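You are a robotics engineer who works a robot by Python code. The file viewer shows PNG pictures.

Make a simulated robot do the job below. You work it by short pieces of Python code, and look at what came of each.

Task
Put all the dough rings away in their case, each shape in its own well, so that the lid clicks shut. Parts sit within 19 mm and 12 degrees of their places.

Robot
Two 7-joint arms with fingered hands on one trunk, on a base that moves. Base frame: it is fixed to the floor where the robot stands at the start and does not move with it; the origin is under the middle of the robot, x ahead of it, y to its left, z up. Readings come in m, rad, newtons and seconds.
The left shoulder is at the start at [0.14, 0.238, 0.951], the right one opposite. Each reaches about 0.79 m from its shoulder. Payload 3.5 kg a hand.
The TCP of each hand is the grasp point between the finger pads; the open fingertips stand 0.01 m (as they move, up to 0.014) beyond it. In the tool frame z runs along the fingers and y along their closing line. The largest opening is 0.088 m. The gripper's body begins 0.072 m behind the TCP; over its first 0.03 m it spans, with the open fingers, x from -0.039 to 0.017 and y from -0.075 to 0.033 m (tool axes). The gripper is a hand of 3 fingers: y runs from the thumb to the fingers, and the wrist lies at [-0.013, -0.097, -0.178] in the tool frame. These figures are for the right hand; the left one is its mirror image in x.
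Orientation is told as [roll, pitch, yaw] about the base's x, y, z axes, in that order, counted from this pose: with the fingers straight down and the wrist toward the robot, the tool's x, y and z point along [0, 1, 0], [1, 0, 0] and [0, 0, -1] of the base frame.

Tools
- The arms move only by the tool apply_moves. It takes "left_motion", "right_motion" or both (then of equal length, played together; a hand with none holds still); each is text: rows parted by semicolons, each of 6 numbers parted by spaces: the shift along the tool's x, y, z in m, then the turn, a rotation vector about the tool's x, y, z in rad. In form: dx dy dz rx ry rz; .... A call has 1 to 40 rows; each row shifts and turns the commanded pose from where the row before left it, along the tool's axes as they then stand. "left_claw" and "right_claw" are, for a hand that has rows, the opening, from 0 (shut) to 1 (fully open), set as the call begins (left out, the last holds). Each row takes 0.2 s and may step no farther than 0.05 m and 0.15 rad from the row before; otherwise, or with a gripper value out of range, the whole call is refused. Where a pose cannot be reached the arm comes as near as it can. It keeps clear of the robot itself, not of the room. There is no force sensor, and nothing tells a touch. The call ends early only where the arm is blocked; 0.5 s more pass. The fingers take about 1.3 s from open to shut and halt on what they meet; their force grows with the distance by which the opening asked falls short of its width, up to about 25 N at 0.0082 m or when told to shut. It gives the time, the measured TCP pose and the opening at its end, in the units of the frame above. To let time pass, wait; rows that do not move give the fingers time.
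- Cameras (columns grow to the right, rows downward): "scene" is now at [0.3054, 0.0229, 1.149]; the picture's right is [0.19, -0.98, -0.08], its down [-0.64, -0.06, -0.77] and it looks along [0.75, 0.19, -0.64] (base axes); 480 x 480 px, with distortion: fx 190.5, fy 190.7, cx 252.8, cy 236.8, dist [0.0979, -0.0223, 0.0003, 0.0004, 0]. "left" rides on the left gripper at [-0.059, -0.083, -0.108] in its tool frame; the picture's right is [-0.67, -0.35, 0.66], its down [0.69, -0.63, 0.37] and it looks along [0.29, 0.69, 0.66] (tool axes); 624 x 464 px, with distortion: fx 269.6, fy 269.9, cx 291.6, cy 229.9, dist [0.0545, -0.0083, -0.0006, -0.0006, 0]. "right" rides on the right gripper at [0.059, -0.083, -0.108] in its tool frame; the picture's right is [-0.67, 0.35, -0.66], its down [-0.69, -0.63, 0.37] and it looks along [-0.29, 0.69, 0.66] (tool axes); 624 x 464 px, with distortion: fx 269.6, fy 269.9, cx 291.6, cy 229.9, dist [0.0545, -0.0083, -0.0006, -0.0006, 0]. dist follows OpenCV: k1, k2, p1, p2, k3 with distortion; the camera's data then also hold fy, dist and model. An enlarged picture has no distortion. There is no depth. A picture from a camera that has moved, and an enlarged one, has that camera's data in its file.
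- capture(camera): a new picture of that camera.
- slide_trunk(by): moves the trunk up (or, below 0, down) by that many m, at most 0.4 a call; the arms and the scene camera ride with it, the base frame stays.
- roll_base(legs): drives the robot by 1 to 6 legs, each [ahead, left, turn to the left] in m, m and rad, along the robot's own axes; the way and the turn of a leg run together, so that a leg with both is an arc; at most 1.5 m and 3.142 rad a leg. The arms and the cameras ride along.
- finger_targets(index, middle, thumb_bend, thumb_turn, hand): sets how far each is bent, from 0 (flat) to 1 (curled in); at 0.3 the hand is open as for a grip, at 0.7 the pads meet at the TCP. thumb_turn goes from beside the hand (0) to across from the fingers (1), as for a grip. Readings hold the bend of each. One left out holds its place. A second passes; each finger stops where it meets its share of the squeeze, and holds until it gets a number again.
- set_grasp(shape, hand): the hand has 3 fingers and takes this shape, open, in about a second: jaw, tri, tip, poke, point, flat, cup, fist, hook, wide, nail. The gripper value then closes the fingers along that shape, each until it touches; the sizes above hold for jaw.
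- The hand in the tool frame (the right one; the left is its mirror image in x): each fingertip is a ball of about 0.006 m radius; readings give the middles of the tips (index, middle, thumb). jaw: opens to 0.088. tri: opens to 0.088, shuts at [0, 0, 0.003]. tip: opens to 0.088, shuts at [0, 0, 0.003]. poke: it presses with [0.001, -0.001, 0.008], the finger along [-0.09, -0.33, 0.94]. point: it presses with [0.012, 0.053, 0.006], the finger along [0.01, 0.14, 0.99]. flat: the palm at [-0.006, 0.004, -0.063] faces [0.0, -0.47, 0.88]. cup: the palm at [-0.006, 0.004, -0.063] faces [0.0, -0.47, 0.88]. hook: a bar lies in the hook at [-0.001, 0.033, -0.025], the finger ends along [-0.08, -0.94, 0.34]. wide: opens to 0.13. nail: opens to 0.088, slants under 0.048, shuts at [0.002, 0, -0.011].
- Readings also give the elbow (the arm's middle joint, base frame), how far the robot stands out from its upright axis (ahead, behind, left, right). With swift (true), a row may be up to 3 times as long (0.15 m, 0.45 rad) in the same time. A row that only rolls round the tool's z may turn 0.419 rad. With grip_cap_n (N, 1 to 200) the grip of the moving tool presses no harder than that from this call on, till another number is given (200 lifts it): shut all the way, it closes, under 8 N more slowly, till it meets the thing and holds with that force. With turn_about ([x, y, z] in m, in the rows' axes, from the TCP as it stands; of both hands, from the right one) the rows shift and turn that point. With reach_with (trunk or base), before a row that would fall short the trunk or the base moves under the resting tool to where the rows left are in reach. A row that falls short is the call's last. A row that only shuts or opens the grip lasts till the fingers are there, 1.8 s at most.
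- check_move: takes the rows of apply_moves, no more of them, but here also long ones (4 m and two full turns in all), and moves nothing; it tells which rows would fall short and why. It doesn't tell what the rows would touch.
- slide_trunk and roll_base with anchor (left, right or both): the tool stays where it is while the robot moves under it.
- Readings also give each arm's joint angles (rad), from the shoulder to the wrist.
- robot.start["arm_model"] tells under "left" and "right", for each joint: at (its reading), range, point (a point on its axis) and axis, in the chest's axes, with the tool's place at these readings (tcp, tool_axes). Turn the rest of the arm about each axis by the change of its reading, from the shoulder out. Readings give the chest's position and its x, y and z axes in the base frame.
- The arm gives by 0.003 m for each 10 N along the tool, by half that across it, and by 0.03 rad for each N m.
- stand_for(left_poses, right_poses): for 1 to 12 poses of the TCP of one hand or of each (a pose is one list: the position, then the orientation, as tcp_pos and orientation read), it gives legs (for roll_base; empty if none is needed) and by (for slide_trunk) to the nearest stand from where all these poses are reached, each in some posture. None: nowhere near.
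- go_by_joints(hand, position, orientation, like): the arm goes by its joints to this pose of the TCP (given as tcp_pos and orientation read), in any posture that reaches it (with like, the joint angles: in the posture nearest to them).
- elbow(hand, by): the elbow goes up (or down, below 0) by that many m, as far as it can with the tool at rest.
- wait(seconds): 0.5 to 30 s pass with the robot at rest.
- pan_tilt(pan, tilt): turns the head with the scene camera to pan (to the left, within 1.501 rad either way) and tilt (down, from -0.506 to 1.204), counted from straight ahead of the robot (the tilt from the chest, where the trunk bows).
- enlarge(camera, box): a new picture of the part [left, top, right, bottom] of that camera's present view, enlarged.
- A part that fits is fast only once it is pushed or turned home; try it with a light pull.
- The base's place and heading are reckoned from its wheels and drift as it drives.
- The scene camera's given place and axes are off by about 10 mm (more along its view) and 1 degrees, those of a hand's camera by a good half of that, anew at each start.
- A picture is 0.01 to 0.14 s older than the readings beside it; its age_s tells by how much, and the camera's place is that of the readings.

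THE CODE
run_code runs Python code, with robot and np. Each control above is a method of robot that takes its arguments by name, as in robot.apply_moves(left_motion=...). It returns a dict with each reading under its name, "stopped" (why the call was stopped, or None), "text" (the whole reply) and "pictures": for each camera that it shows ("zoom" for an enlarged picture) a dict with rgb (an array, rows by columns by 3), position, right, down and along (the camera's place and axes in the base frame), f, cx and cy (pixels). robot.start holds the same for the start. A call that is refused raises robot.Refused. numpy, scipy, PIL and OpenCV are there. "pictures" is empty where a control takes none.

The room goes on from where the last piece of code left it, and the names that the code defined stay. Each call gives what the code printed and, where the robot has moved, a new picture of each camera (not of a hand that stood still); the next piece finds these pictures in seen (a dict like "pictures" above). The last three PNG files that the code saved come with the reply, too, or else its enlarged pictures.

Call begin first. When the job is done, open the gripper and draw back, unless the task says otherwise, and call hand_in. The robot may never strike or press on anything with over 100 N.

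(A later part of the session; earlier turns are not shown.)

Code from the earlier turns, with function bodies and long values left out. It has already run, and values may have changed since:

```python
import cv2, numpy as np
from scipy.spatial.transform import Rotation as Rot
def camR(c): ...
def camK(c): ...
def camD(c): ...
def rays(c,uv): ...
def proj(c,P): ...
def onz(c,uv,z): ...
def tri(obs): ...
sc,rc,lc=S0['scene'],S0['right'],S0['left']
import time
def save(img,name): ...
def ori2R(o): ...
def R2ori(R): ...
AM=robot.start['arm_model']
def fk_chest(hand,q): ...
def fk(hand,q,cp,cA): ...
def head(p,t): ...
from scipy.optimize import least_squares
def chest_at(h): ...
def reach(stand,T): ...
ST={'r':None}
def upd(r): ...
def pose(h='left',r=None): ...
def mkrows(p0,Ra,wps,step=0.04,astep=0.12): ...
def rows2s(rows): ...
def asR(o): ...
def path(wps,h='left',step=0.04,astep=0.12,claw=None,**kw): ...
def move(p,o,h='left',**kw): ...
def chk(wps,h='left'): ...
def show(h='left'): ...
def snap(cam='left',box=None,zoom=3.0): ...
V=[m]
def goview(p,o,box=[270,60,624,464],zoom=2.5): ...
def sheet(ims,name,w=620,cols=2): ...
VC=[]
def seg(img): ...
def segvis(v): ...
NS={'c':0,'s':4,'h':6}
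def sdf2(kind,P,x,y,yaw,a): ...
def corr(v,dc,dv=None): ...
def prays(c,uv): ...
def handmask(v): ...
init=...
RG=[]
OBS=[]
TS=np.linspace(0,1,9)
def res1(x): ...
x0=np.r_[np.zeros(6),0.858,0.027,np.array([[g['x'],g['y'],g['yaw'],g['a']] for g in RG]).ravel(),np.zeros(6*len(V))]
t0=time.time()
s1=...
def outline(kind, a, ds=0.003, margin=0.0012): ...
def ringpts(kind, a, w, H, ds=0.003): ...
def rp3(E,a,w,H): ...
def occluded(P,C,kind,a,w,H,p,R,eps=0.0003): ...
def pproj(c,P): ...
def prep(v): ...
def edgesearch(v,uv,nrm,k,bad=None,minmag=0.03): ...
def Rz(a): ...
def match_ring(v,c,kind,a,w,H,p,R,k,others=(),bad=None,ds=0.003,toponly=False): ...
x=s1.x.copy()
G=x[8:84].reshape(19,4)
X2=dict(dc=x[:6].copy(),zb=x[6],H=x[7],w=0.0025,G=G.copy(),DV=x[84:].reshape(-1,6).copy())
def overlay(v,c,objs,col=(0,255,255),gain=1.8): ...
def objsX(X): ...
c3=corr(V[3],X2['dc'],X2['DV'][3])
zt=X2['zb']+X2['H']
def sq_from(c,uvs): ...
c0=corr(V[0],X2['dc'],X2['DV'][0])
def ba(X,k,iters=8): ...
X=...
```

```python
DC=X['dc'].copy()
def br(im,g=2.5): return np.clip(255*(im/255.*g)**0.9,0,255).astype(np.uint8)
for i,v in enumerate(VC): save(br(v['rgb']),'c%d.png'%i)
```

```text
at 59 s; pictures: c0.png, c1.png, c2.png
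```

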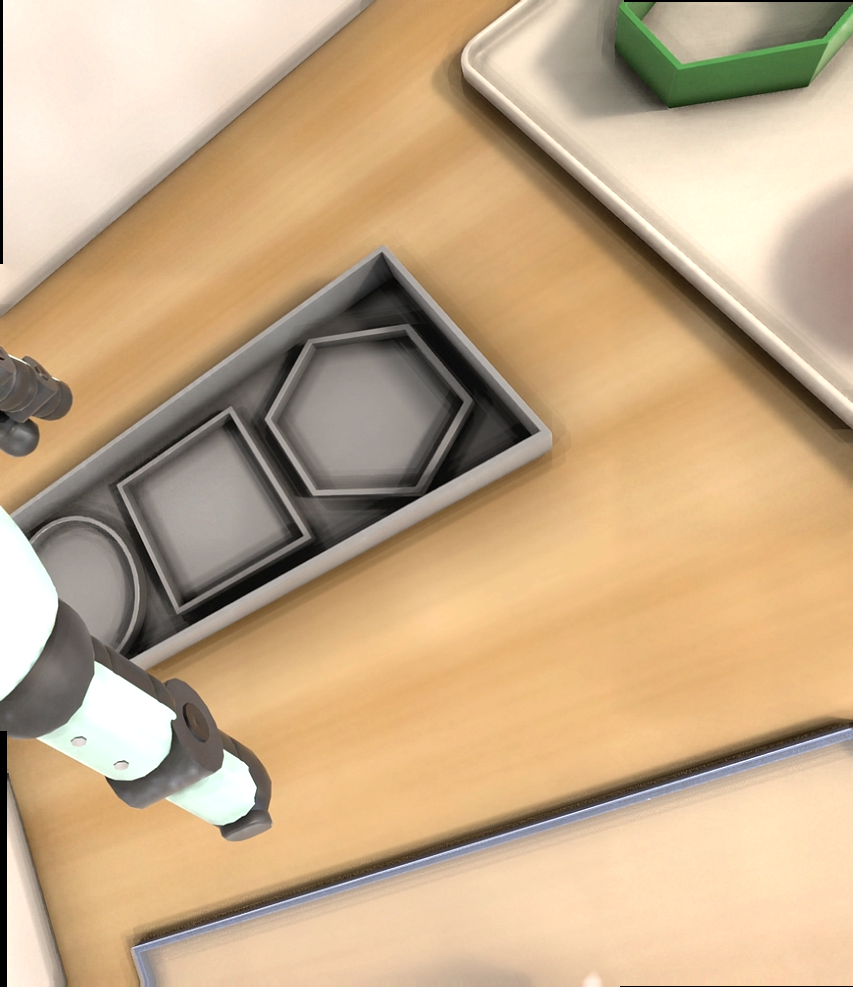

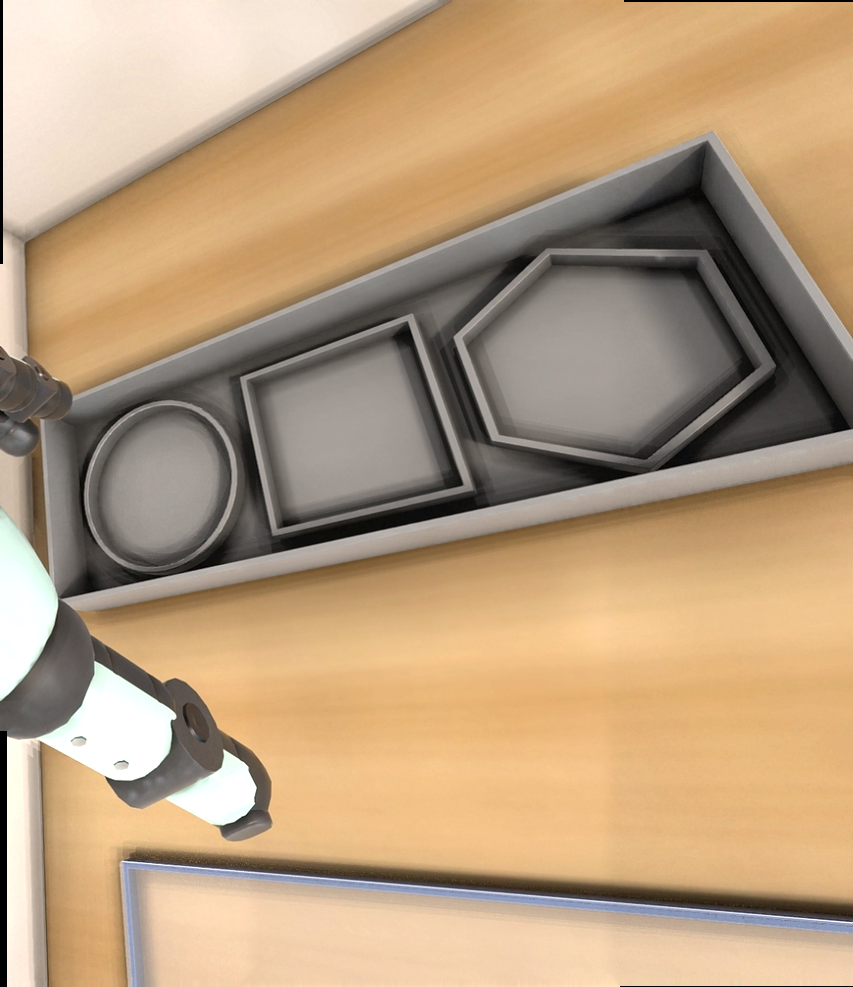

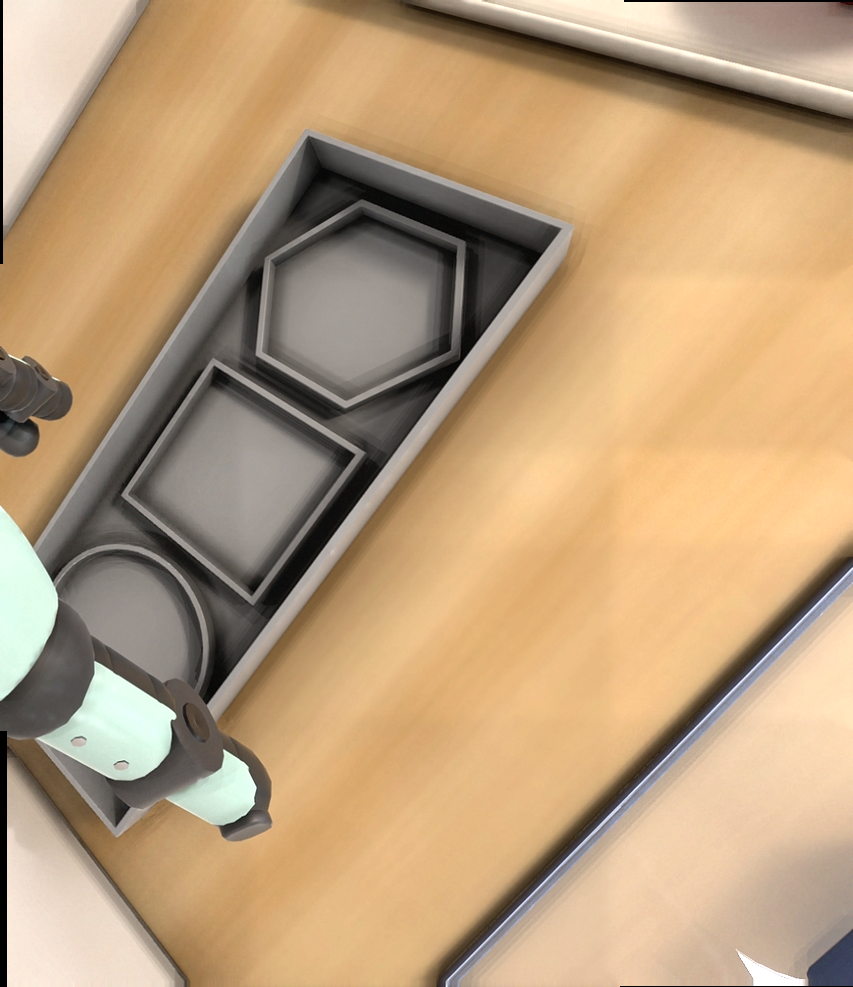

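```python
C=[corr(v,DC) for v in VC]
pts={'caseFR':[(384,245),(713,131),(307,129)],'caseNR':[(551,432),None,(573,226)],'caseFRfloor':[(391,279),(701,186),(320,168)],
'sqFR':[(231,407),(413,314),(215,360)],'sqNR':[(312,540),(473,491),(365,454)],'sqNL':[(177,614),(273,536),(252,603)],'sqFL':[(117,486),(240,377),(122,495)],
'hex1':[(409,325),(707,251),(362,200)],'hex2':[(473,401),(774,364),(464,241)],'hex3':[(421,493),(652,469),(459,356)],'hex4':[(311,495),(492,443),(345,408)],'hex5':[(265,419),(454,338),(257,355)],'hex6':[(308,340),(549,249),(264,257)],
'caseNL':[None,(60,600),(117,835)],'lidFL':[(133,946),(121,861),(445,984)],'caseNRbot':[(551,450),None,(570,248)]}
PT={}
for n,l in pts.items():
    P,e=tri([(C[i],u) for i,u in enumerate(l) if u]);PT[n]=P;print(n,P,np.abs(e).max())
print('wall corner',onz(C[1],[(25,241),(47,700),(450,0)],0.862))
```

```text
caseFR [0.8434 0.3157 0.893 ] 1.9
caseNR [0.729  0.3007 0.8918] 2.0
caseFRfloor [0.8378 0.3197 0.8676] 5.2
sqFR [0.8137 0.4233 0.8705] 2.2
sqNR [0.7294 0.4127 0.8693] 1.8
sqNL [0.7191 0.4974 0.8696] 1.5
sqFL [0.8026 0.5075 0.8719] 0.8
hex1 [0.8086 0.324  0.8711] 2.7
hex2 [0.7601 0.3179 0.8724] 2.0
hex3 [0.7301 0.3566 0.8689] 3.8
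hex4 [0.7488 0.4028 0.8717] 2.7
hex5 [0.7983 0.4088 0.8697] 1.6
hex6 [0.8279 0.3695 0.8712] 3.6
caseNL [0.6906 0.6238 0.8732] 5.6
lidFL [0.6101 0.4922 1.0011] 31.4
caseNRbot [0.7258 0.3029 0.8773] 0.3
wall corner [[0.9622 0.6768 0.862 ]
 [0.6392 0.638  0.862 ]
 [0.9925 0.382  0.862 ]]
at 59 s; pictures: none, as the robot has not moved
```

```python
for i,u in enumerate(pts['lidFL']): print(onz(C[i],u,0.868))
for p,o in [((0.76,0.50,1.00),(0,0.2,0.1)),((0.77,0.42,0.99),(0,0.15,0.5)),((0.72,0.50,1.02),(0,0.0,-0.6)),((0.56,0.45,1.08),(0,0.2,0.3))]:
    v=goview(p,o)
    if v: VC.append(v)
sheet([br(v['rgb'],2) for v in VC[3:]],'s.png',w=500,cols=2)
```

```text
[[0.5737 0.5833 0.868 ]]
[[0.5712 0.584  0.868 ]]
[[0.5753 0.546  0.868 ]]
left t 60.8 tcp [0.7639, 0.501, 0.9982] [0.006, 0.198, 0.099] w 0.088 elbow [0.448, 0.417, 1.2929] q [-0.972, 2.124, 0.253, 1.03, 2.793, -0.817, -0.024] trunk [-0.264, 0.191]
    [-0.0577 -0.0832 -0.1087] [-0.724  -0.8181 -2.2845]
left t 63.2 tcp [0.7675, 0.4224, 0.9928] [-0.003, 0.153, 0.502] w 0.088 elbow [0.4612, 0.3708, 1.3428] q [-0.682, 2.353, -0.094, 1.415, 2.321, -0.564, 0.925] trunk [-0.264, 0.191]
    [-0.0595 -0.0852 -0.108 ] [-0.7256 -0.8184 -2.2856]
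left t 66.8 tcp [0.7209, 0.4965, 1.0168] [0.003, 0.001, -0.597] w 0.088 elbow [0.3835, 0.468, 1.2704] q [1.963, 2.047, -2.356, 1.173, 2.88, -1.059, -0.86] trunk [-0.264, 0.191]
    [-0.0572 -0.0841 -0.1083] [-0.7258 -0.8168 -2.284 ]
skip (0.56, 0.45, 1.08) (0, 0.2, 0.3) left hand would fall short: row 5 (row 5: joint 2 at its end (1 is at the shoulder); short by 0.026 m and 0.122 rad; another posture of the arm reaches the last pose; with reach_with the robot looks for a place from which the rows are in reach)
left fingertips at the last pose, as now bent (base frame): [[0.605, 0.461, 1.07], [0.602, 0.474, 1.069], [0.511, 0.437, 1.09]]
at 67 s; pictures: scene, left, s.png
```

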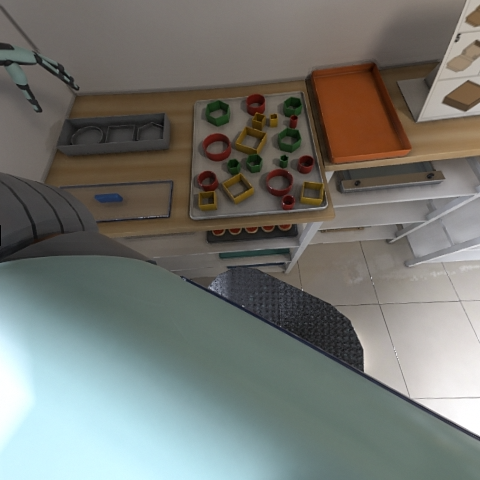

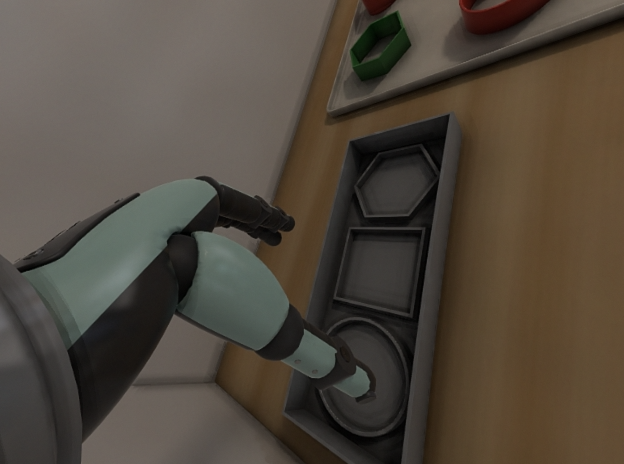

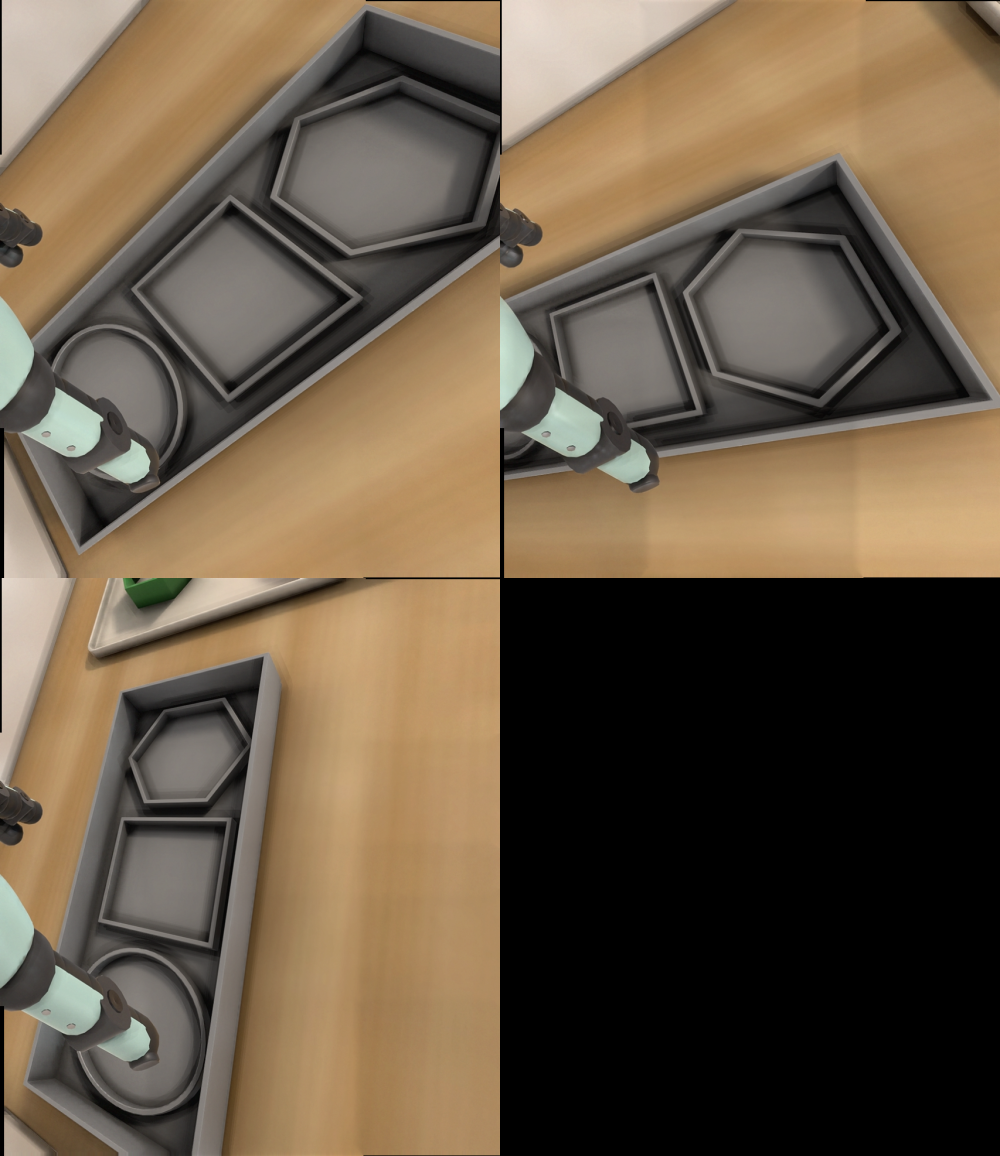

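```python
def rectpts(hx,hy,ds=0.005,m=0.004):
    N=[];S=[];T=[]
    for nn,L in (((1,0),hy),((-1,0),hy),((0,1),hx),((0,-1),hx)):
        for s in np.linspace(-1+m/L,1-m/L,int(2*L/ds)): 
            tt=(-nn[1],nn[0]);N.append(nn);S.append((tt[0]*s,tt[1]*s));T.append(tt)
    return np.array(N,float),np.array(S),np.array(T,float)
CN=['hx','hy','wall','ztop','zwell','yh','ys','yc','ah','as','ac','ww','zfloor']
def case_template():
    L=[]
    N,S,T=rectpts(0.057,0.16)
    for inner in (0,1): L.append(('rect',inner,N,S,T))
    for k,a in (('h',0.0425),('s',0.0425),('c',0.0475)):
        for inner in (0,1):
            N,O,T=outline(k,a-inner*0.003,0.004,0.003)
            if k=='h': Q=Rz(np.pi/6)[:2,:2];N,O,T=N@Q.T,O@Q.T,T@Q.T
            L.append((k,inner,N,O,T))
    return L
CT=case_template()
def case_local(s):
    hx,hy,wall,ztop,zwell,yh,ys,yc,ah,as_,ac,ww,zf=s;P=[];TT=[]
    for k,inner,N,O,T in CT:
        if k=='rect':
            h=np.array([hx,hy])-inner*wall;P.append(np.c_[(N+O)*h,np.full(len(N),ztop)])
        else:
            a={'h':ah,'s':as_,'c':ac}[k]-inner*ww;y={'h':yh,'s':ys,'c':yc}[k]
            P.append(np.c_[N*a+O+[0,y],np.full(len(N),zwell)])
        TT.append(np.c_[T,np.zeros(len(T))])
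    return np.vstack(P),np.vstack(TT)
def case_vis(Pl,Cl,s):
    # hidden by the case's walls?
    d=Cl-Pl;t=(s[3]-Pl[:,2])/d[:,2];Q=Pl+d*t[:,None]
    return (Pl[:,2]>s[3]-1e-4)|((np.abs(Q[:,0])<s[0]-s[2]-0.001)&(np.abs(Q[:,1])<s[1]-s[2]-0.001))
def match_case(v,c,cp,s,k,bad=None,others=()):
    Pl,Tl=case_local(s);R=Rz(cp[2]);p=np.r_[cp[:2],0];P=Pl@R.T+p
    idx=np.where(case_vis(Pl,(c['position']-p)@R,s)&(((P-c['position'])@c['along'])>0.02))[0]
    for o in others: idx=idx[~occluded(P[idx],c['position'],*o,eps=-0.0008)]
    uv=pproj(c,P[idx]);t=pproj(c,P[idx]+Tl[idx]@R.T*1e-4)-uv;t/=np.linalg.norm(t,axis=1,keepdims=True);n=np.c_[-t[:,1],t[:,0]]
    q,ok,g=edgesearch(v,uv,n,k,bad,minmag=0.04)
    return idx[ok],q[ok],n[ok]
def gn(f,x,nq,scale,iters=4,h=1e-6):
    for it in range(iters):
        r=f(x);Jm=np.array([(f(x+h*e)-r)/h for e in np.eye(len(x))]).T
        wt=np.ones(len(r));wt[:nq]=1/(1+(r[:nq]/scale)**2)
        A=Jm.T@(Jm*wt[:,None]);x=x-np.linalg.solve(A+1e-6*np.eye(len(x)),Jm.T@(wt*r))
    return x,f(x),A
for v in VC: prep(v);v['hm']=handmask(v)
cp=np.array([0.766,0.466,0.125]);s=np.array([0.057,0.16,0.003,0.892,0.871,-0.104,-0.007,0.096,0.0425,0.0425,0.0475,0.003,0.865]);DVc=np.zeros((len(VC),6))
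sq=np.mean([PT[n][:2] for n in('sqFR','sqNR','sqNL','sqFL')],0);hxc=np.mean([PT['hex%d'%i][:2] for i in range(1,7)],0);fr=(PT['caseFR'][:2]+PT['caseNR'][:2])/2
ey=np.array([-np.sin(.125),np.cos(.125)])
nl=onz(corr(VC[3],DC),[(80/500*853,554/500*853)],0.892)[0][:2];ln=(nl-fr)@ey;print('len',ln,nl)
cp[:2]=fr+ey*ln/2;s[1]=ln/2;s[5]=(hxc-cp[:2])@ey;s[6]=(sq-cp[:2])@ey;s[7]=s[6]+0.1025;print(cp,s)
def caseover(v,c,cp,s,o=None):
    o=br(v['rgb'],2) if o is None else o;Pl,_=case_local(s);R=Rz(cp[2]);p=np.r_[cp[:2],0];P=Pl@R.T+p
    P=P[case_vis(Pl,(c['position']-p)@R,s)&(((P-c['position'])@c['along'])>0.02)]
    for u in pproj(c,P):
        if np.abs(u).max()<5000: cv2.circle(o,(int(round(u[0]*8)),int(round(u[1]*8))),8,(255,0,0),-1,cv2.LINE_AA,3)
    return o
save(caseover(VC[3],corr(VC[3],DC),cp,s),'a.png')
```

```text
len 0.3129814283476497 [0.6887 0.6114]
[0.7667 0.4635 0.125 ] [ 0.057   0.1565  0.003   0.892   0.871  -0.101  -0.0032  0.0993  0.0425  0.0425  0.0475  0.003   0.865 ]
at 67 s; pictures: a.png
```

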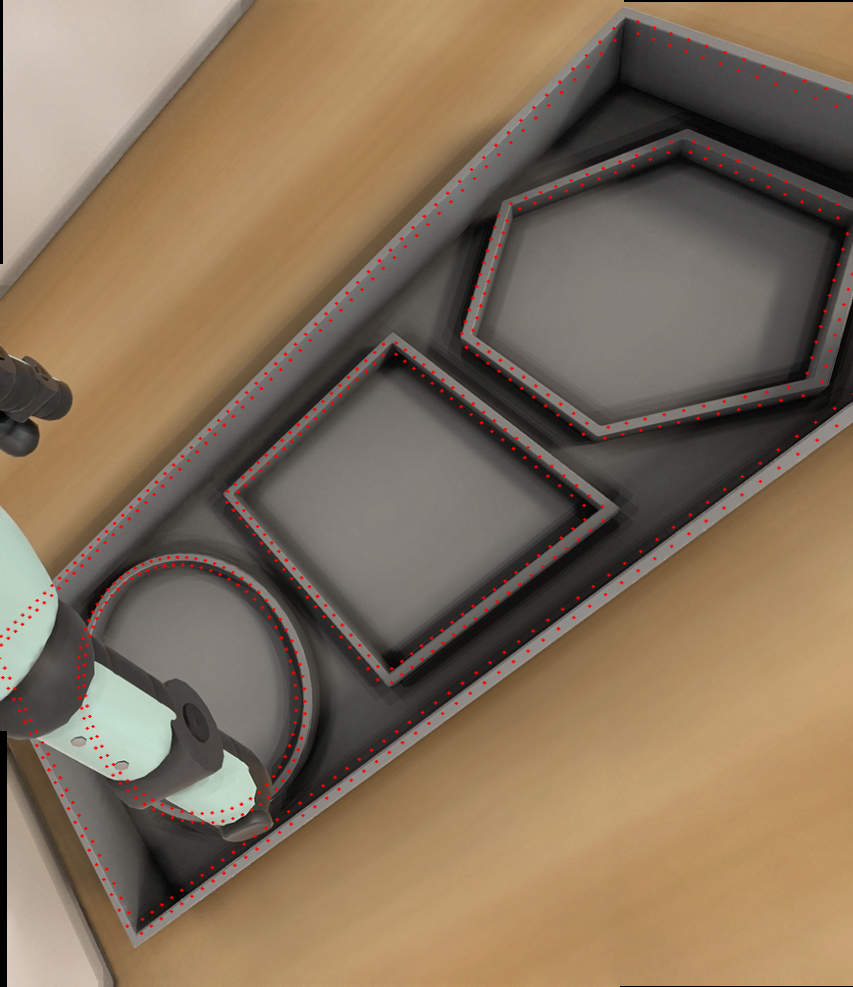

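```python
k_=853/500
MAN=[]
for n,l in pts.items():
    for i,u in enumerate(l):
        if u and n[:2] in('sq','he') or (u and n in('caseFR','caseNR')): MAN.append((i,n,np.array(u,float)))
for n,u in dict(caseFR=(624,8),caseNL=(136,947),sqFR=(392,333),sqNR=(619,510),sqNL=(390,686),sqFL=(224,493),hex1=(687,129),hex3=(828,385),hex4=(598,440),hex5=(461,337),hex6=(503,202)).items(): MAN.append((3,n,np.array(u,float)))
for n,u in dict(caseFR=(339,155),sqFR=(156,274),sqNR=(204,414),sqFL=(49,313),hex1=(349,236),hex2=(400,331),hex3=(324,407),hex4=(212,373),hex5=(183,293),hex6=(236,229)).items(): MAN.append((4,n,np.array(u,float)*k_))
for n,u in dict(caseFR=(122,113),caseNR=(269,76),caseFL=(25,507),sqFR=(122,239),sqNR=(234,240),sqNL=(215,369),sqFL=(99,344)).items(): MAN.append((5,n,np.array(u,float)*k_))
def named(cp,s):
    hx,hy,wall,ztop,zw,yh,ys,yc,ah,a,ac,ww,zf=s;D={}
    for n,(sx,sy) in dict(FR=(1,-1),NR=(-1,-1),NL=(-1,1),FL=(1,1)).items():
        D['case'+n]=(sx*hx,sy*hy,ztop);D['sq'+n]=(sx*a,ys+sy*a,zw)
    for i,an in zip(range(1,7),(-60,-120,180,120,60,0)): D['hex%d'%i]=(ah/np.cos(np.pi/6)*np.cos(np.radians(an)),yh+ah/np.cos(np.pi/6)*np.sin(np.radians(an)),zw)
    return {n:Rz(cp[2])@np.array(p)+[cp[0],cp[1],0] for n,p in D.items()}
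s00=s.copy()
def f(x):
    D=named(x[:3],x[3:16]);DV=x[16:].reshape(-1,6);cs=[corr(v,DC,DV[i]) for i,v in enumerate(VC)]
    return np.r_[np.concatenate([pproj(cs[i],D[n][None])[0]-u for i,n,u in MAN]),(DV/[.001,.001,.001,.001,.001,.001]).ravel()*2,(x[3:16]-s00)*10]
x,r_,A=gn(f,np.r_[cp,s,DVc.ravel()],2*len(MAN),2.,6);print(np.median(np.abs(r_[:2*len(MAN)])))
cp,s,DVc=x[:3],x[3:16],x[16:].reshape(-1,6);s[7]=s[6]+0.102;print(cp,s,DVc)
for k in (6,4,3,2.5):
    M=[match_case(v,corr(v,DC,DVc[i]),cp,s,k,v['hm']) for i,v in enumerate(VC)];nq=sum(len(m[0]) for m in M)
    def f(x):
        Pl,_=case_local(x[3:16]);P=Pl@Rz(x[2]).T+[x[0],x[1],0];DV=x[16:].reshape(-1,6)
        return np.r_[np.concatenate([((pproj(corr(v,DC,DV[i]),P[M[i][0]])-M[i][1])*M[i][2]).sum(1) for i,v in enumerate(VC)]),(DV/.001).ravel()*3,(x[3:16]-s00)*10]
    x,r_,A=gn(f,np.r_[cp,s,DVc.ravel()],nq,0.25*k,3);print(nq,np.median(np.abs(r_[:nq])));cp,s,DVc=x[:3],x[3:16],x[16:].reshape(-1,6)
print(cp,dict(zip(CN,s.round(4))));print(DVc)
save(caseover(VC[3],corr(VC[3],DC,DVc[3]),cp,s),'a.png')
```

```text
0.5199200272204507
[0.7646 0.4622 0.1305] [ 0.057   0.1546  0.003   0.8968  0.8758 -0.1    -0.0039  0.0981  0.0421  0.042   0.0475  0.003   0.865 ] [[-0.0004 -0.     -0.0004 -0.0001  0.0002  0.    ]
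 [ 0.0007  0.0002 -0.0002  0.0001 -0.0002 -0.    ]
 [ 0.0005 -0.001   0.0002 -0.0003 -0.0002  0.    ]
 [-0.0009  0.0001 -0.0003  0.      0.0002 -0.0001]
 [ 0.0004  0.0002  0.0005  0.     -0.0001 -0.    ]
 [-0.0004  0.0006  0.0001  0.0001  0.0001  0.    ]]
3452 0.19991104920529315
3447 0.16862263099094787
3425 0.15409967897062574
3428 0.14893227015574712
[0.7648 0.4622 0.1303] {'hx': np.float64(0.0575), 'hy': np.float64(0.1551), 'wall': np.float64(0.003), 'ztop': np.float64(0.8977), 'zwell': np.float64(0.8768), 'yh': np.float64(-0.1), 'ys': np.float64(-0.004), 'yc': np.float64(0.0964), 'ah': np.float64(0.0423), 'as': np.float64(0.0423), 'ac': np.float64(0.0475), 'ww': np.float64(0.003), 'zfloor': np.float64(0.865)}
[[-0.0005  0.     -0.0003 -0.0001  0.0002  0.0001]
 [ 0.001   0.0001 -0.0003  0.0002 -0.0002 -0.0004]
 [ 0.0007 -0.0011 -0.0001 -0.0005 -0.0003  0.0003]
 [-0.001   0.0001  0.     -0.0002  0.0001  0.0005]
 [ 0.0008  0.0005  0.0003  0.0002 -0.0001 -0.0006]
 [-0.001   0.0004  0.0004 -0.0001  0.0001 -0.0001]]
at 67 s; pictures: a.png
```

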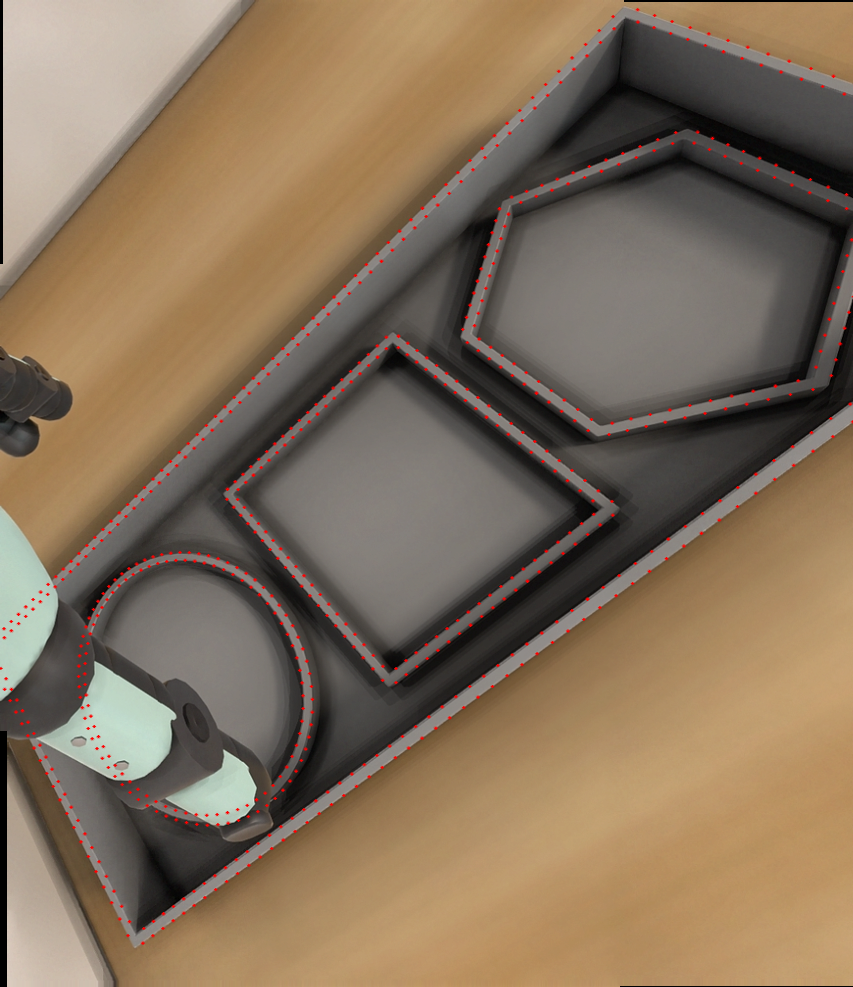

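```python
CP=cp.copy();CS=s.copy()
c=corr(VC[3],DC,DVc[3]);corner=Rz(CP[2])@np.array([CS[0]-CS[2],-(CS[1]-CS[2]),0])+[CP[0],CP[1],0]
zs=np.arange(0.855,0.875,0.0002);e=[np.linalg.norm(pproj(c,np.r_[corner[:2],z][None])[0]-(621,83)) for z in zs];print('floor z',zs[np.argmin(e)],min(e))
RW=0.0024;RH=0.027;ZB=X['zb']
RINGS={}
for j,g in enumerate(X['G']):
    k=RG[j]['k'];i=int(round((g[3]-0.0118)/0.005));RINGS[k+str(i)]=dict(k=k,i=i,a=0.0118+0.005*i,p=np.r_[g[:2],ZB],R=Rz(g[2] if k!='c' else 0),yaw=g[2] if k!='c' else 0,where='tray')
print(sorted(RINGS))
RANGE=np.array(AM['left']['range'])
def ik(p,R,q0,cpos,cA,hand='left',qn=None,iters=60):
    q=np.array(q0,float)
    for it in range(iters):
        pp,RR,pts,ax=fk(hand,q,cpos,cA);e=np.r_[p-pp,Rot.from_matrix(R@RR.T).as_rotvec()*0.2]
        J=np.vstack([np.cross(ax,pp-pts).T,ax.T*0.2]);Ji=J.T@np.linalg.inv(J@J.T+1e-4*np.eye(6));dq=Ji@e
        mid=RANGE.mean(1) if qn is None else qn;hw=(RANGE[:,1]-RANGE[:,0])/2
        if it<iters-10: dq+=(np.eye(7)-np.linalg.pinv(J)@J)@(-0.5*((q-mid)/hw)**3/hw)
        q=np.clip(q+dq*min(1,0.4/np.abs(dq).max()),RANGE[:,0],RANGE[:,1])
    return q,np.linalg.norm(e),pts[3]
def chest_for(h):
    cp_,C=chest_at(h);Z=Rz(-0.407);return Z@cp_+[0.137,-0.001,0],(Z@C).T
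print(chest_for(0.2)[0],ST['r']['chest position'])
def wellpos(k,cp=None):
    cp=CP if cp is None else cp
    return Rz(cp[2])@np.array([0,{'h':CS[5],'s':CS[6],'c':CS[7]}[k],0])+[cp[0],cp[1],0]
TG=[('wc',wellpos('c'),0.13),('ws',wellpos('s'),0.13),('wh',wellpos('h'),0.654),('wh',wellpos('h'),-0.393),('s2',RINGS['s2']['p'],0.13),('s3',RINGS['s3']['p'],-0.153),('h3',RINGS['h3']['p'],-0.324),('c1',RINGS['c1']['p'],-0.5),('c4',RINGS['c4']['p'],-0.3),('s4',RINGS['s4']['p'],-0.93),('h1',RINGS['h1']['p'],0.19)]
for h in (0.12,0.28):
  print('h',h)
  for n,p,yaw in TG:
    q,e,el=ik(np.r_[p[:2],0.888],ori2R([0,0,yaw]),[1.3,1.0,-1.3,1.6,1.5,-1.3,1.0],*chest_for(h))
    print(n,yaw,q.round(2),round(e,4),el.round(2),'margin',np.minimum(q-RANGE[:,0],RANGE[:,1]-q).min().round(2))
```

```text
floor z 0.8659999999999988 3.239987870269776
['c0', 'c1', 'c2', 'c3', 'c4', 'c5', 'c6', 'h0', 'h1', 'h2', 'h3', 'h4', 'h5', 's0', 's1', 's2', 's3', 's4', 's5']
[ 0.1406 -0.0025  1.1876] [0.1348, -0.0005, 1.1876]
h 0.12
wc 0.13 [ 1.32  2.06 -1.92  1.25  2.71 -0.51 -0.36] 0.0 [0.42 0.45 1.19] margin 0.15
ws 0.13 [ 0.85  2.1  -1.35  1.6   1.98 -0.39  0.45] 0.0 [0.42 0.44 1.22] margin 0.47
wh 0.654 [ 0.72  1.93 -0.9   1.83  1.43 -1.18  1.92] 0.0 [0.46 0.43 1.18] margin 0.63
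wh -0.393 [ 1.01  2.02 -1.36  1.63  2.4  -0.5  -0.29] 0.0 [0.44 0.44 1.2 ] margin 0.46
s2 0.13 [ 0.82  2.26 -0.86  2.51  1.23 -1.45  2.55] 0.2442 [0.39 0.42 1.26] margin 0.0
s3 -0.153 [ 1.93  0.7  -1.66  2.18  1.65 -1.89  2.82] 0.0 [0.61 0.11 1.17] margin 0.18
h3 -0.324 [ 1.39  0.72 -0.84  1.08  1.23 -1.4   1.1 ] 0.0 [0.61 0.17 1.04] margin 1.05
c1 -0.5 [ 1.6   0.95 -1.42  2.51  1.45 -1.98  2.51] 0.0052 [0.62 0.21 1.11] margin 0.0
c4 -0.3 [ 1.25  1.02 -0.83  1.25  1.36 -1.31  0.98] 0.0 [0.6  0.26 1.05] margin 1.22
s4 -0.93 [ 0.47  1.67 -0.39  2.51  1.33 -1.04  1.07] 0.0279 [0.48 0.43 1.12] margin 0.0
h1 0.19 [ 1.3   1.47 -1.19  2.44  1.52 -1.97  2.58] 0.0 [0.56 0.36 1.12] margin 0.07
h 0.28
wc 0.13 [ 0.65  1.44 -1.69  0.75 -0.04  0.38  2.08] 0.0 [0.46 0.43 1.23] margin 0.72
ws 0.13 [ 0.32  1.46 -0.91  1.16  1.45 -0.41  0.66] 0.0 [0.43 0.45 1.22] margin 1.11
wh 0.654 [ 0.4   1.25 -0.72  1.36  0.98 -1.21  1.83] 0.0 [0.45 0.42 1.18] margin 1.15
wh -0.393 [ 0.21  1.21 -0.39  1.15  1.71 -0.73 -0.14] 0.0 [0.42 0.44 1.16] margin 1.11
s2 0.13 [-0.17  0.75 -0.45  2.34  0.55 -1.87  1.84] 0.0 [0.3  0.4  1.04] margin 0.17
s3 -0.153 [ 0.55  0.23 -0.88  1.71  0.6  -2.    1.91] 0.0 [0.43 0.17 1.02] margin 0.64
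h3 -0.324 [ 1.19  0.18 -1.44  0.03  1.72 -0.64  0.41] 0.0681 [0.53 0.12 1.17] margin 0.0
c1 -0.5 [ 0.39  0.51 -0.89  2.04  0.62 -1.76  1.55] 0.0 [0.42 0.27 1.02] margin 0.47
c4 -0.3 [ 1.16  0.36 -1.09  0.05  1.61 -0.64  0.12] 0.0264 [0.54 0.17 1.16] margin 0.02
s4 -0.93 [ 0.39  1.19 -0.94  2.11  0.81 -0.87  0.89] 0.0 [0.45 0.41 1.16] margin 0.41
h1 0.19 [ 0.3   0.73 -0.6   1.94  0.74 -1.88  1.94] 0.0 [0.42 0.34 1.05] margin 0.58
at 67 s; pictures: none, as the robot has not moved
```

```python
move((0.68,0.28,1.02),(0,0,0.0));show()
upd(robot.elbow(hand='left',by=-0.15));show()
def claw(w,h='left',cap=None,n=1):
    kw={} if cap is None else {'grip_cap_n':cap}
    return upd(robot.apply_moves(**{h+'_motion':'; '.join(['0 0 0 0 0 0']*n),h+'_claw':float(np.clip(w/0.088,0,1))},**kw))
ims=[]
for w in (0.06,0.024):
    r=claw(w);upd(robot.wait(seconds=0.5));print(ST['r']['left_width'],ST['r']['left_fingertips'],ST['r']['left_bend'])
    v=snap('left',[200,170,440,420],2.6);c=corr(v,DC);p,R=pose();o=br(v['rgb'],2)
    for t in ST['r']['left_fingertips']+[[0,0,0]]:
        P=R@np.array(t)+p;u=pproj(c,P[None])[0];cv2.circle(o,(int(u[0]),int(u[1])),int(0.006*c['f']/((P-c['position'])@c['along'])),(255,0,0),1)
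    ims.append(o)
sheet(ims,'s.png',w=620)
```

```text
left t 68.5 tcp [0.679, 0.2793, 1.0217] [-0.002, -0.002, -0.001] w 0.088 elbow [0.3712, 0.4666, 1.2858] q [1.592, 2.098, -1.738, 2.217, 1.381, -0.998, 1.372] trunk [-0.264, 0.191]
left t 70.1 tcp [0.6782, 0.2793, 1.02] [-0.002, -0.001, -0.001] w 0.088 elbow [0.362, 0.4789, 1.2117] q [2.548, 2.258, -2.538, 2.18, 1.389, -1.295, 1.299] trunk [-0.264, 0.191]
0.0598 [[-0.0051, 0.0357, 0.0041], [0.009, 0.036, 0.0029], [-0.0003, -0.0362, 0.0015]] [0.42, 0.43, 0.44, 0.99]
0.0254 [[-0.0057, 0.0175, 0.0033], [0.0085, 0.0177, 0.0033], [-0.0003, -0.0175, 0.0027]] [0.59, 0.59, 0.58, 1.0]
at 74 s; pictures: scene, left, s.png
```

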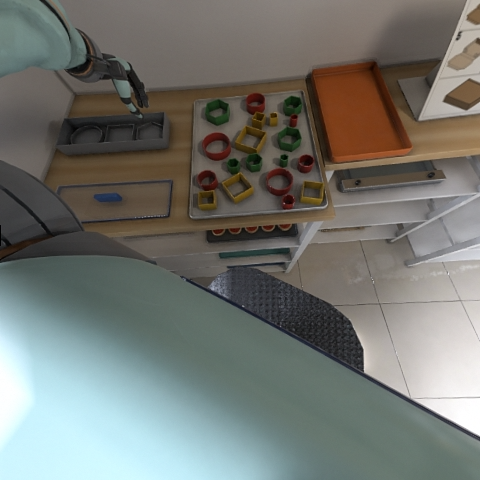

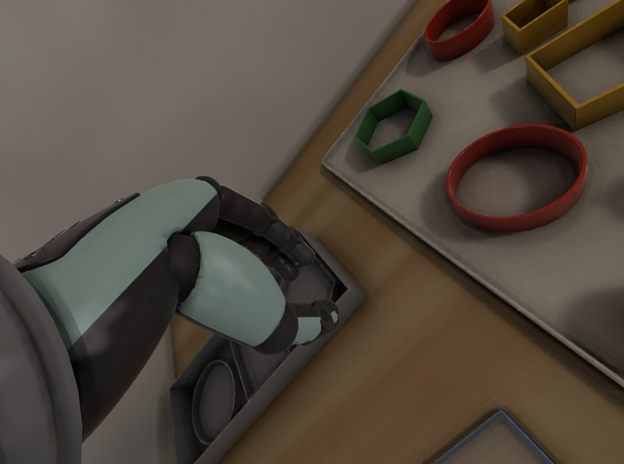

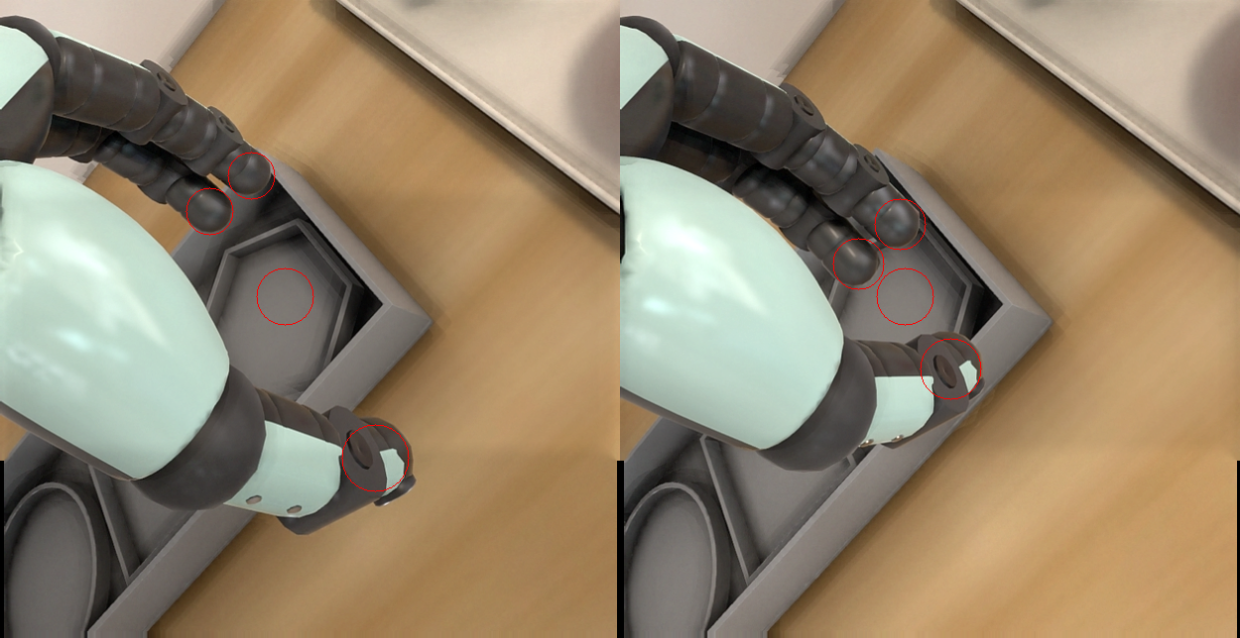

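```python
def chest_now():
    r=ST['r'];return np.array(r['chest position']),r['chest axes']
pT=np.array([0.68,0.2,1.05])
q,e,el=ik(pT,ori2R([0,0,0]),[1.0,1.0,-1.0,1.8,1.2,-1.3,1.4],*chest_now());print(q,e,el)
q0=np.array(ST['r']['left_joint angles'])
for t in np.linspace(0,1,6):
    p,R,pts_,_=fk('left',q0+(q-q0)*t,*chest_now());print(p.round(2),pts_[3].round(2),pts_[5].round(2))
r=upd(robot.go_by_joints(hand='left',position=pT.tolist(),orientation=[0,0,0],like=q.tolist()));show()
def clearance(name,yaw,opn):
    g=RINGS[name];d=np.array([np.cos(yaw),np.sin(yaw)]);e=np.array([-d[1],d[0]]);off=opn/2+0.006
    T=[g['p'][:2]+d*off+e*0.007,g['p'][:2]+d*off-e*0.007,g['p'][:2]-d*off-e*0.002]
    best=1
    for n,o in RINGS.items():
        if n!=name and o['where']=='tray': best=min(best,sdf2(o['k'],np.array(T),o['p'][0],o['p'][1],o['yaw'],o['a']).min()-0.007)
    return best
for n,g in sorted(RINGS.items()):
    if g['k']=='c': ys=np.arange(-1.0,0.7,0.2)
    else: ys=[g['yaw']+i*2*np.pi/NS[g['k']] for i in range(-3,3)];ys=[y for y in ys if -1.3<y<0.9]
    print(n,g['p'][:2],[(round(float(y),2),int(1000*clearance(n,y,2*g['a']+0.012))) for y in ys])
```

```text
[ 0.558   1.8604 -0.4528  2.2155  1.5626 -1.3401  1.6378] 1.2796319494724232e-16 [0.4222 0.447  1.2699]
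[0.67 0.28 1.02] [0.36 0.48 1.21] [0.58 0.29 1.2 ]
[0.68 0.31 1.06] [0.35 0.48 1.25] [0.58 0.3  1.23]
[0.69 0.3  1.08] [0.37 0.47 1.28] [0.58 0.28 1.25]
[0.7  0.27 1.08] [0.39 0.45 1.3 ] [0.59 0.25 1.25]
[0.69 0.23 1.07] [0.41 0.45 1.29] [0.59 0.23 1.24]
[0.68 0.2  1.05] [0.42 0.45 1.27] [0.58 0.21 1.23]
left t 77.1 tcp [0.6806, 0.2003, 1.0496] [-0.002, -0.002, 0.001] w 0.0254 elbow [0.4227, 0.4483, 1.2755] q [0.55, 1.868, -0.457, 2.231, 1.548, -1.328, 1.653] trunk [-0.264, 0.191]
c0 [ 0.8231 -0.0968] [(-1.0, 11), (-0.8, 6), (-0.6, 1), (-0.4, 1), (-0.2, 2), (-0.0, 1), (0.2, 1), (0.4, 3), (0.6, 5)]
c1 [ 0.5244 -0.0744] [(-1.0, -1), (-0.8, 2), (-0.6, 6), (-0.4, 4), (-0.2, 0), (-0.0, -1), (0.2, -1), (0.4, 0), (0.6, -1)]
c2 [ 0.6544 -0.1268] [(-1.0, 20), (-0.8, 20), (-0.6, 23), (-0.4, 27), (-0.2, 27), (-0.0, 28), (0.2, 26), (0.4, 20), (0.6, 16)]
c3 [0.5953 0.1552] [(-1.0, 19), (-0.8, 12), (-0.6, 7), (-0.4, 3), (-0.2, 0), (-0.0, -1), (0.2, 0), (0.4, 0), (0.6, 3)]
c4 [0.9027 0.027 ] [(-1.0, 40), (-0.8, 32), (-0.6, 23), (-0.4, 15), (-0.2, 6), (-0.0, 0), (0.2, 4), (0.4, 10), (0.6, 17)]
c5 [ 0.5924 -0.0509] [(-1.0, 17), (-0.8, 19), (-0.6, 11), (-0.4, 5), (-0.2, 7), (-0.0, 4), (0.2, 0), (0.4, 0), (0.6, 5)]
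c6 [0.7226 0.1409] [(-1.0, 8), (-0.8, 16), (-0.6, 26), (-0.4, 37), (-0.2, 40), (-0.0, 35), (0.2, 25), (0.4, 17), (0.6, 11)]
h0 [ 0.6667 -0.065 ] [(-0.66, 10), (0.39, 14)]
h1 [0.6478 0.0839] [(-0.86, 4), (0.19, 5)]
h2 [0.6605 0.0228] [(-0.85, 9), (0.2, -3)]
h3 [ 0.8862 -0.0951] [(-0.32, 9), (0.72, 24)]
h4 [ 0.7482 -0.0823] [(-0.3, 13), (0.75, 20)]
h5 [0.8662 0.1516] [(-0.56, 53), (0.49, 53)]
s0 [ 0.8311 -0.0334] [(0.12, 14)]
s1 [0.828  0.0138] [(-0.39, 8)]
s2 [0.5293 0.1479] [(0.13, 0)]
s3 [ 0.5559 -0.1389] [(-0.15, 31)]
s4 [0.5718 0.0661] [(-0.93, 20), (0.64, 11)]
s5 [0.7449 0.0357] [(-0.41, 12)]
at 77 s; pictures: scene, left
```

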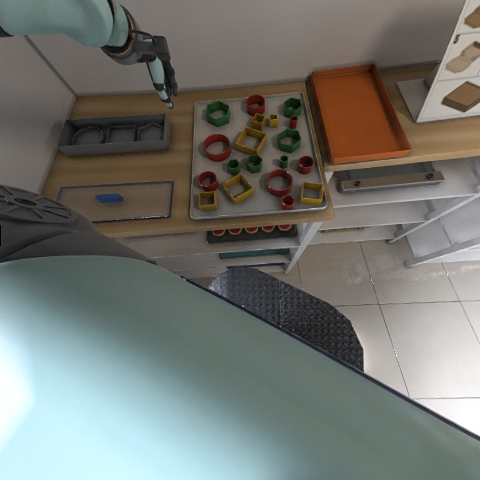

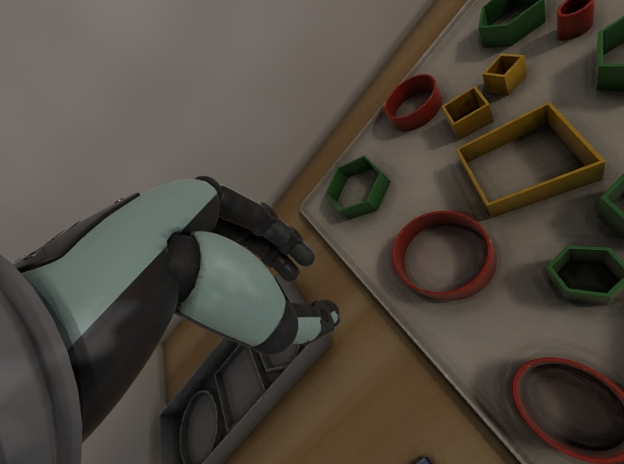

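```python
CMD={'p':pT.copy(),'R':ori2R([0,0,0])}
upd(robot.elbow(hand='left',by=-0.1));show()
def cpath(wps,step=0.04,astep=0.12,claw=None,check=True,**kw):
    wps=[(np.array(p,float),asR(o)) for p,o in wps]
    rows=mkrows(CMD['p'],CMD['R'],wps,step,astep)
    assert len(rows)<=40,len(rows)
    if check:
        t=robot.check_move(left_motion=rows2s(rows))['text']
        if not t.startswith('every'): raise RuntimeError(t)
    a={'left_motion':rows2s(rows)}
    if claw is not None: a['left_claw']=claw
    r=upd(robot.apply_moves(**a,**kw))
    CMD['p'],CMD['R']=wps[-1][0].copy(),wps[-1][1].copy()
    p,R=pose();dp=np.linalg.norm(p-CMD['p']);da=np.linalg.norm(Rot.from_matrix(R.T@CMD['R']).as_rotvec())
    if r.get('stopped') or dp>0.008 or da>0.04:
        print('MISMATCH',p,CMD['p'],da,r.get('stopped'));CMD['p'],CMD['R']=p,R
        raise RuntimeError('move fell short')
    return r
def cmove(p,o,**kw): return cpath([(p,o)],**kw)
def rows2s(rows): return '; '.join(' '.join('%.6f'%x for x in r) for r in rows)
def robj(g): return (g['k'],g['a'],RW,RH,g['p'],g['R'])
def handmask2(v):
    # generic mask of the hand for any opening: polygon for the palm plus capsules at the tips
    r=v['read'];M=np.zeros(v['rgb'].shape[:2],np.uint8)
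    def P2(pl):
        n=cv2.undistortPoints(np.array(pl,float).reshape(-1,1,2),camK(lc),camD(lc)).reshape(-1,2);return np.round(n*v['f']+[v['cx'],v['cy']]).astype(np.int32)
    cv2.fillPoly(M,[P2([(0,250),(190,170),(222,178),(250,240),(280,270),(300,310),(300,345),(262,358),(190,330),(90,440),(90,464),(0,464)])],1)
    for t,root in zip(r['left_fingertips'],[(215,195),(215,225),(275,328)]):
        Q=TCR.T@(np.array(t)-TCP_);u=Q[:2]/Q[2]*v['f']+[v['cx'],v['cy']];rad=0.0075*v['f']/Q[2]
        cv2.line(M,tuple(int(a) for a in u),tuple(int(a) for a in P2([root])[0]),1,int(2*rad))
    return M>0
allv=V+VC
tp=np.array([pose('left',v['read'])[1].T@(corr(v,DC)['position']-pose('left',v['read'])[0]) for v in allv]);TCP_=tp.mean(0)
TCR=Rot.from_matrix([pose('left',v['read'])[1].T@camR(corr(v,DC)) for v in allv]).mean().as_matrix();print(TCP_,tp.std(0))
def cam2tcp(c):
    R=camR(c)@TCR.T;return c['position']-R@TCP_,R
def cmdcam(v):
    o=dict(v);R=CMD['R']@TCR;o.update(position=CMD['p']+CMD['R']@TCP_,right=R[:,0],down=R[:,1],along=R[:,2]);return o
def loc_tray(v,c,names=None,ks=(6,3,2.5),prior=(0.002,0.003)):
    dv=np.zeros(6);names=names or [n for n,g in RINGS.items() if g['where']=='tray'];Z6=np.zeros(6)
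    for k in ks:
        cc=corr(c,Z6,dv);PP=[];QQ=[];NN=[]
        for n in names:
            g=RINGS[n];u=pproj(cc,g['p'][None])[0]
            if (g['p']-cc['position'])@cc['along']<0.03 or u[0]<-100 or u[1]<-100 or u[0]>v['rgb'].shape[1]+100 or u[1]>v['rgb'].shape[0]+100: continue
            E,q,nn=match_ring(v,cc,*robj(g),k,(),v['hm']);PP.append(rp3(E,g['a'],RW,RH)@g['R'].T+g['p']);QQ.append(q);NN.append(nn)
        PP,QQ,NN=map(np.vstack,(PP,QQ,NN))
        f=lambda x:np.r_[((pproj(corr(c,Z6,x),PP)-QQ)*NN).sum(1),x/np.repeat(prior,3)*3]
        dv,r_,A=gn(f,dv,len(PP),0.25*k,3)
    return corr(c,Z6,dv),dv,np.median(np.abs(r_[:len(PP)])),len(PP)
for dp in ([0,0,0],[0,0,0],[0.001,0,0],[0,0.001,0],[0,0,-0.03],[0,0,0.03],[-0.001,-0.001,0]):
    cmove(CMD['p']+dp,CMD['R']);upd(robot.wait(seconds=0.5))
    v=prep(snap('left',[320,60,624,290],2.0));v['hm']=handmask2(v);c=corr(v,DC)
    cc,dv,med,n=loc_tray(v,c)
    pv,Rv=cam2tcp(cc)
    print('read',(pose()[0]-CMD['p'])*1000,'cam',(cam2tcp(c)[0]-CMD['p'])*1000,'vis',(pv-CMD['p'])*1000,Rot.from_matrix(Rv@CMD['R'].T).as_rotvec()*1000,round(med,2),n)
show()
```

```text
left t 78.4 tcp [0.6804, 0.1998, 1.0493] [-0.002, -0.002, 0.001] w 0.0254 elbow [0.4375, 0.4546, 1.1777] q [0.244, 1.529, 0.054, 2.213, 1.611, -1.752, 1.655] trunk [-0.264, 0.191]
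[-0.055  -0.0789 -0.1132] [0.0011 0.0011 0.0008]
read [ 0.5  0.1 -1.1] cam [ 0.6332 -1.1314  0.1932] vis [ 0.6064 -0.6852  0.5777] [-1.5445 -0.9972 -1.0139] 0.28 1222
read [ 0.5  0.1 -1.1] cam [ 0.6332 -1.1167  0.1932] vis [ 0.7044 -0.6701  0.5666] [-1.417  -0.8567 -0.9426] 0.27 1220
read [ 0.   0.6 -0.5] cam [0.534  0.2952 0.1707] vis [ 0.8123 -0.047   0.2802] [-1.4353 -0.0153 -1.1417] 0.27 1210
read [ 0.1 -0.4 -0.5] cam [ 0.5343 -0.7045  0.1703] vis [ 0.8397 -1.0683  0.217 ] [-1.3757 -0.1538 -1.106 ] 0.28 1208
read [-0.2 -0.7  0. ] cam [ 1.7565 -0.5638  0.7979] vis [ 1.0283 -1.2098  0.9096] [-1.6232 -0.1084 -1.2885] 0.26 1123
read [ 0.5 -0.4  1.4] cam [ 0.6678 -0.4523  0.1665] vis [ 0.4696 -1.6511  1.0372] [-2.0289 -1.4707 -1.0386] 0.27 1206
read [-0.7 -1.9 -0.3] cam [ 0.9482 -0.8335 -0.5541] vis [ 0.4063 -1.2972  0.7587] [-1.4388 -0.963  -1.0118] 0.28 1226
left t 85.7 tcp [0.6793, 0.1981, 1.0497] [0.0, -0.002, 0.001] w 0.0254 elbow [0.436, 0.4552, 1.179] q [0.246, 1.522, 0.045, 2.213, 1.604, -1.754, 1.656] trunk [-0.264, 0.191]
at 86 s; pictures: scene, 233_zoom.png, 238_zoom.png, 243_zoom.png
```

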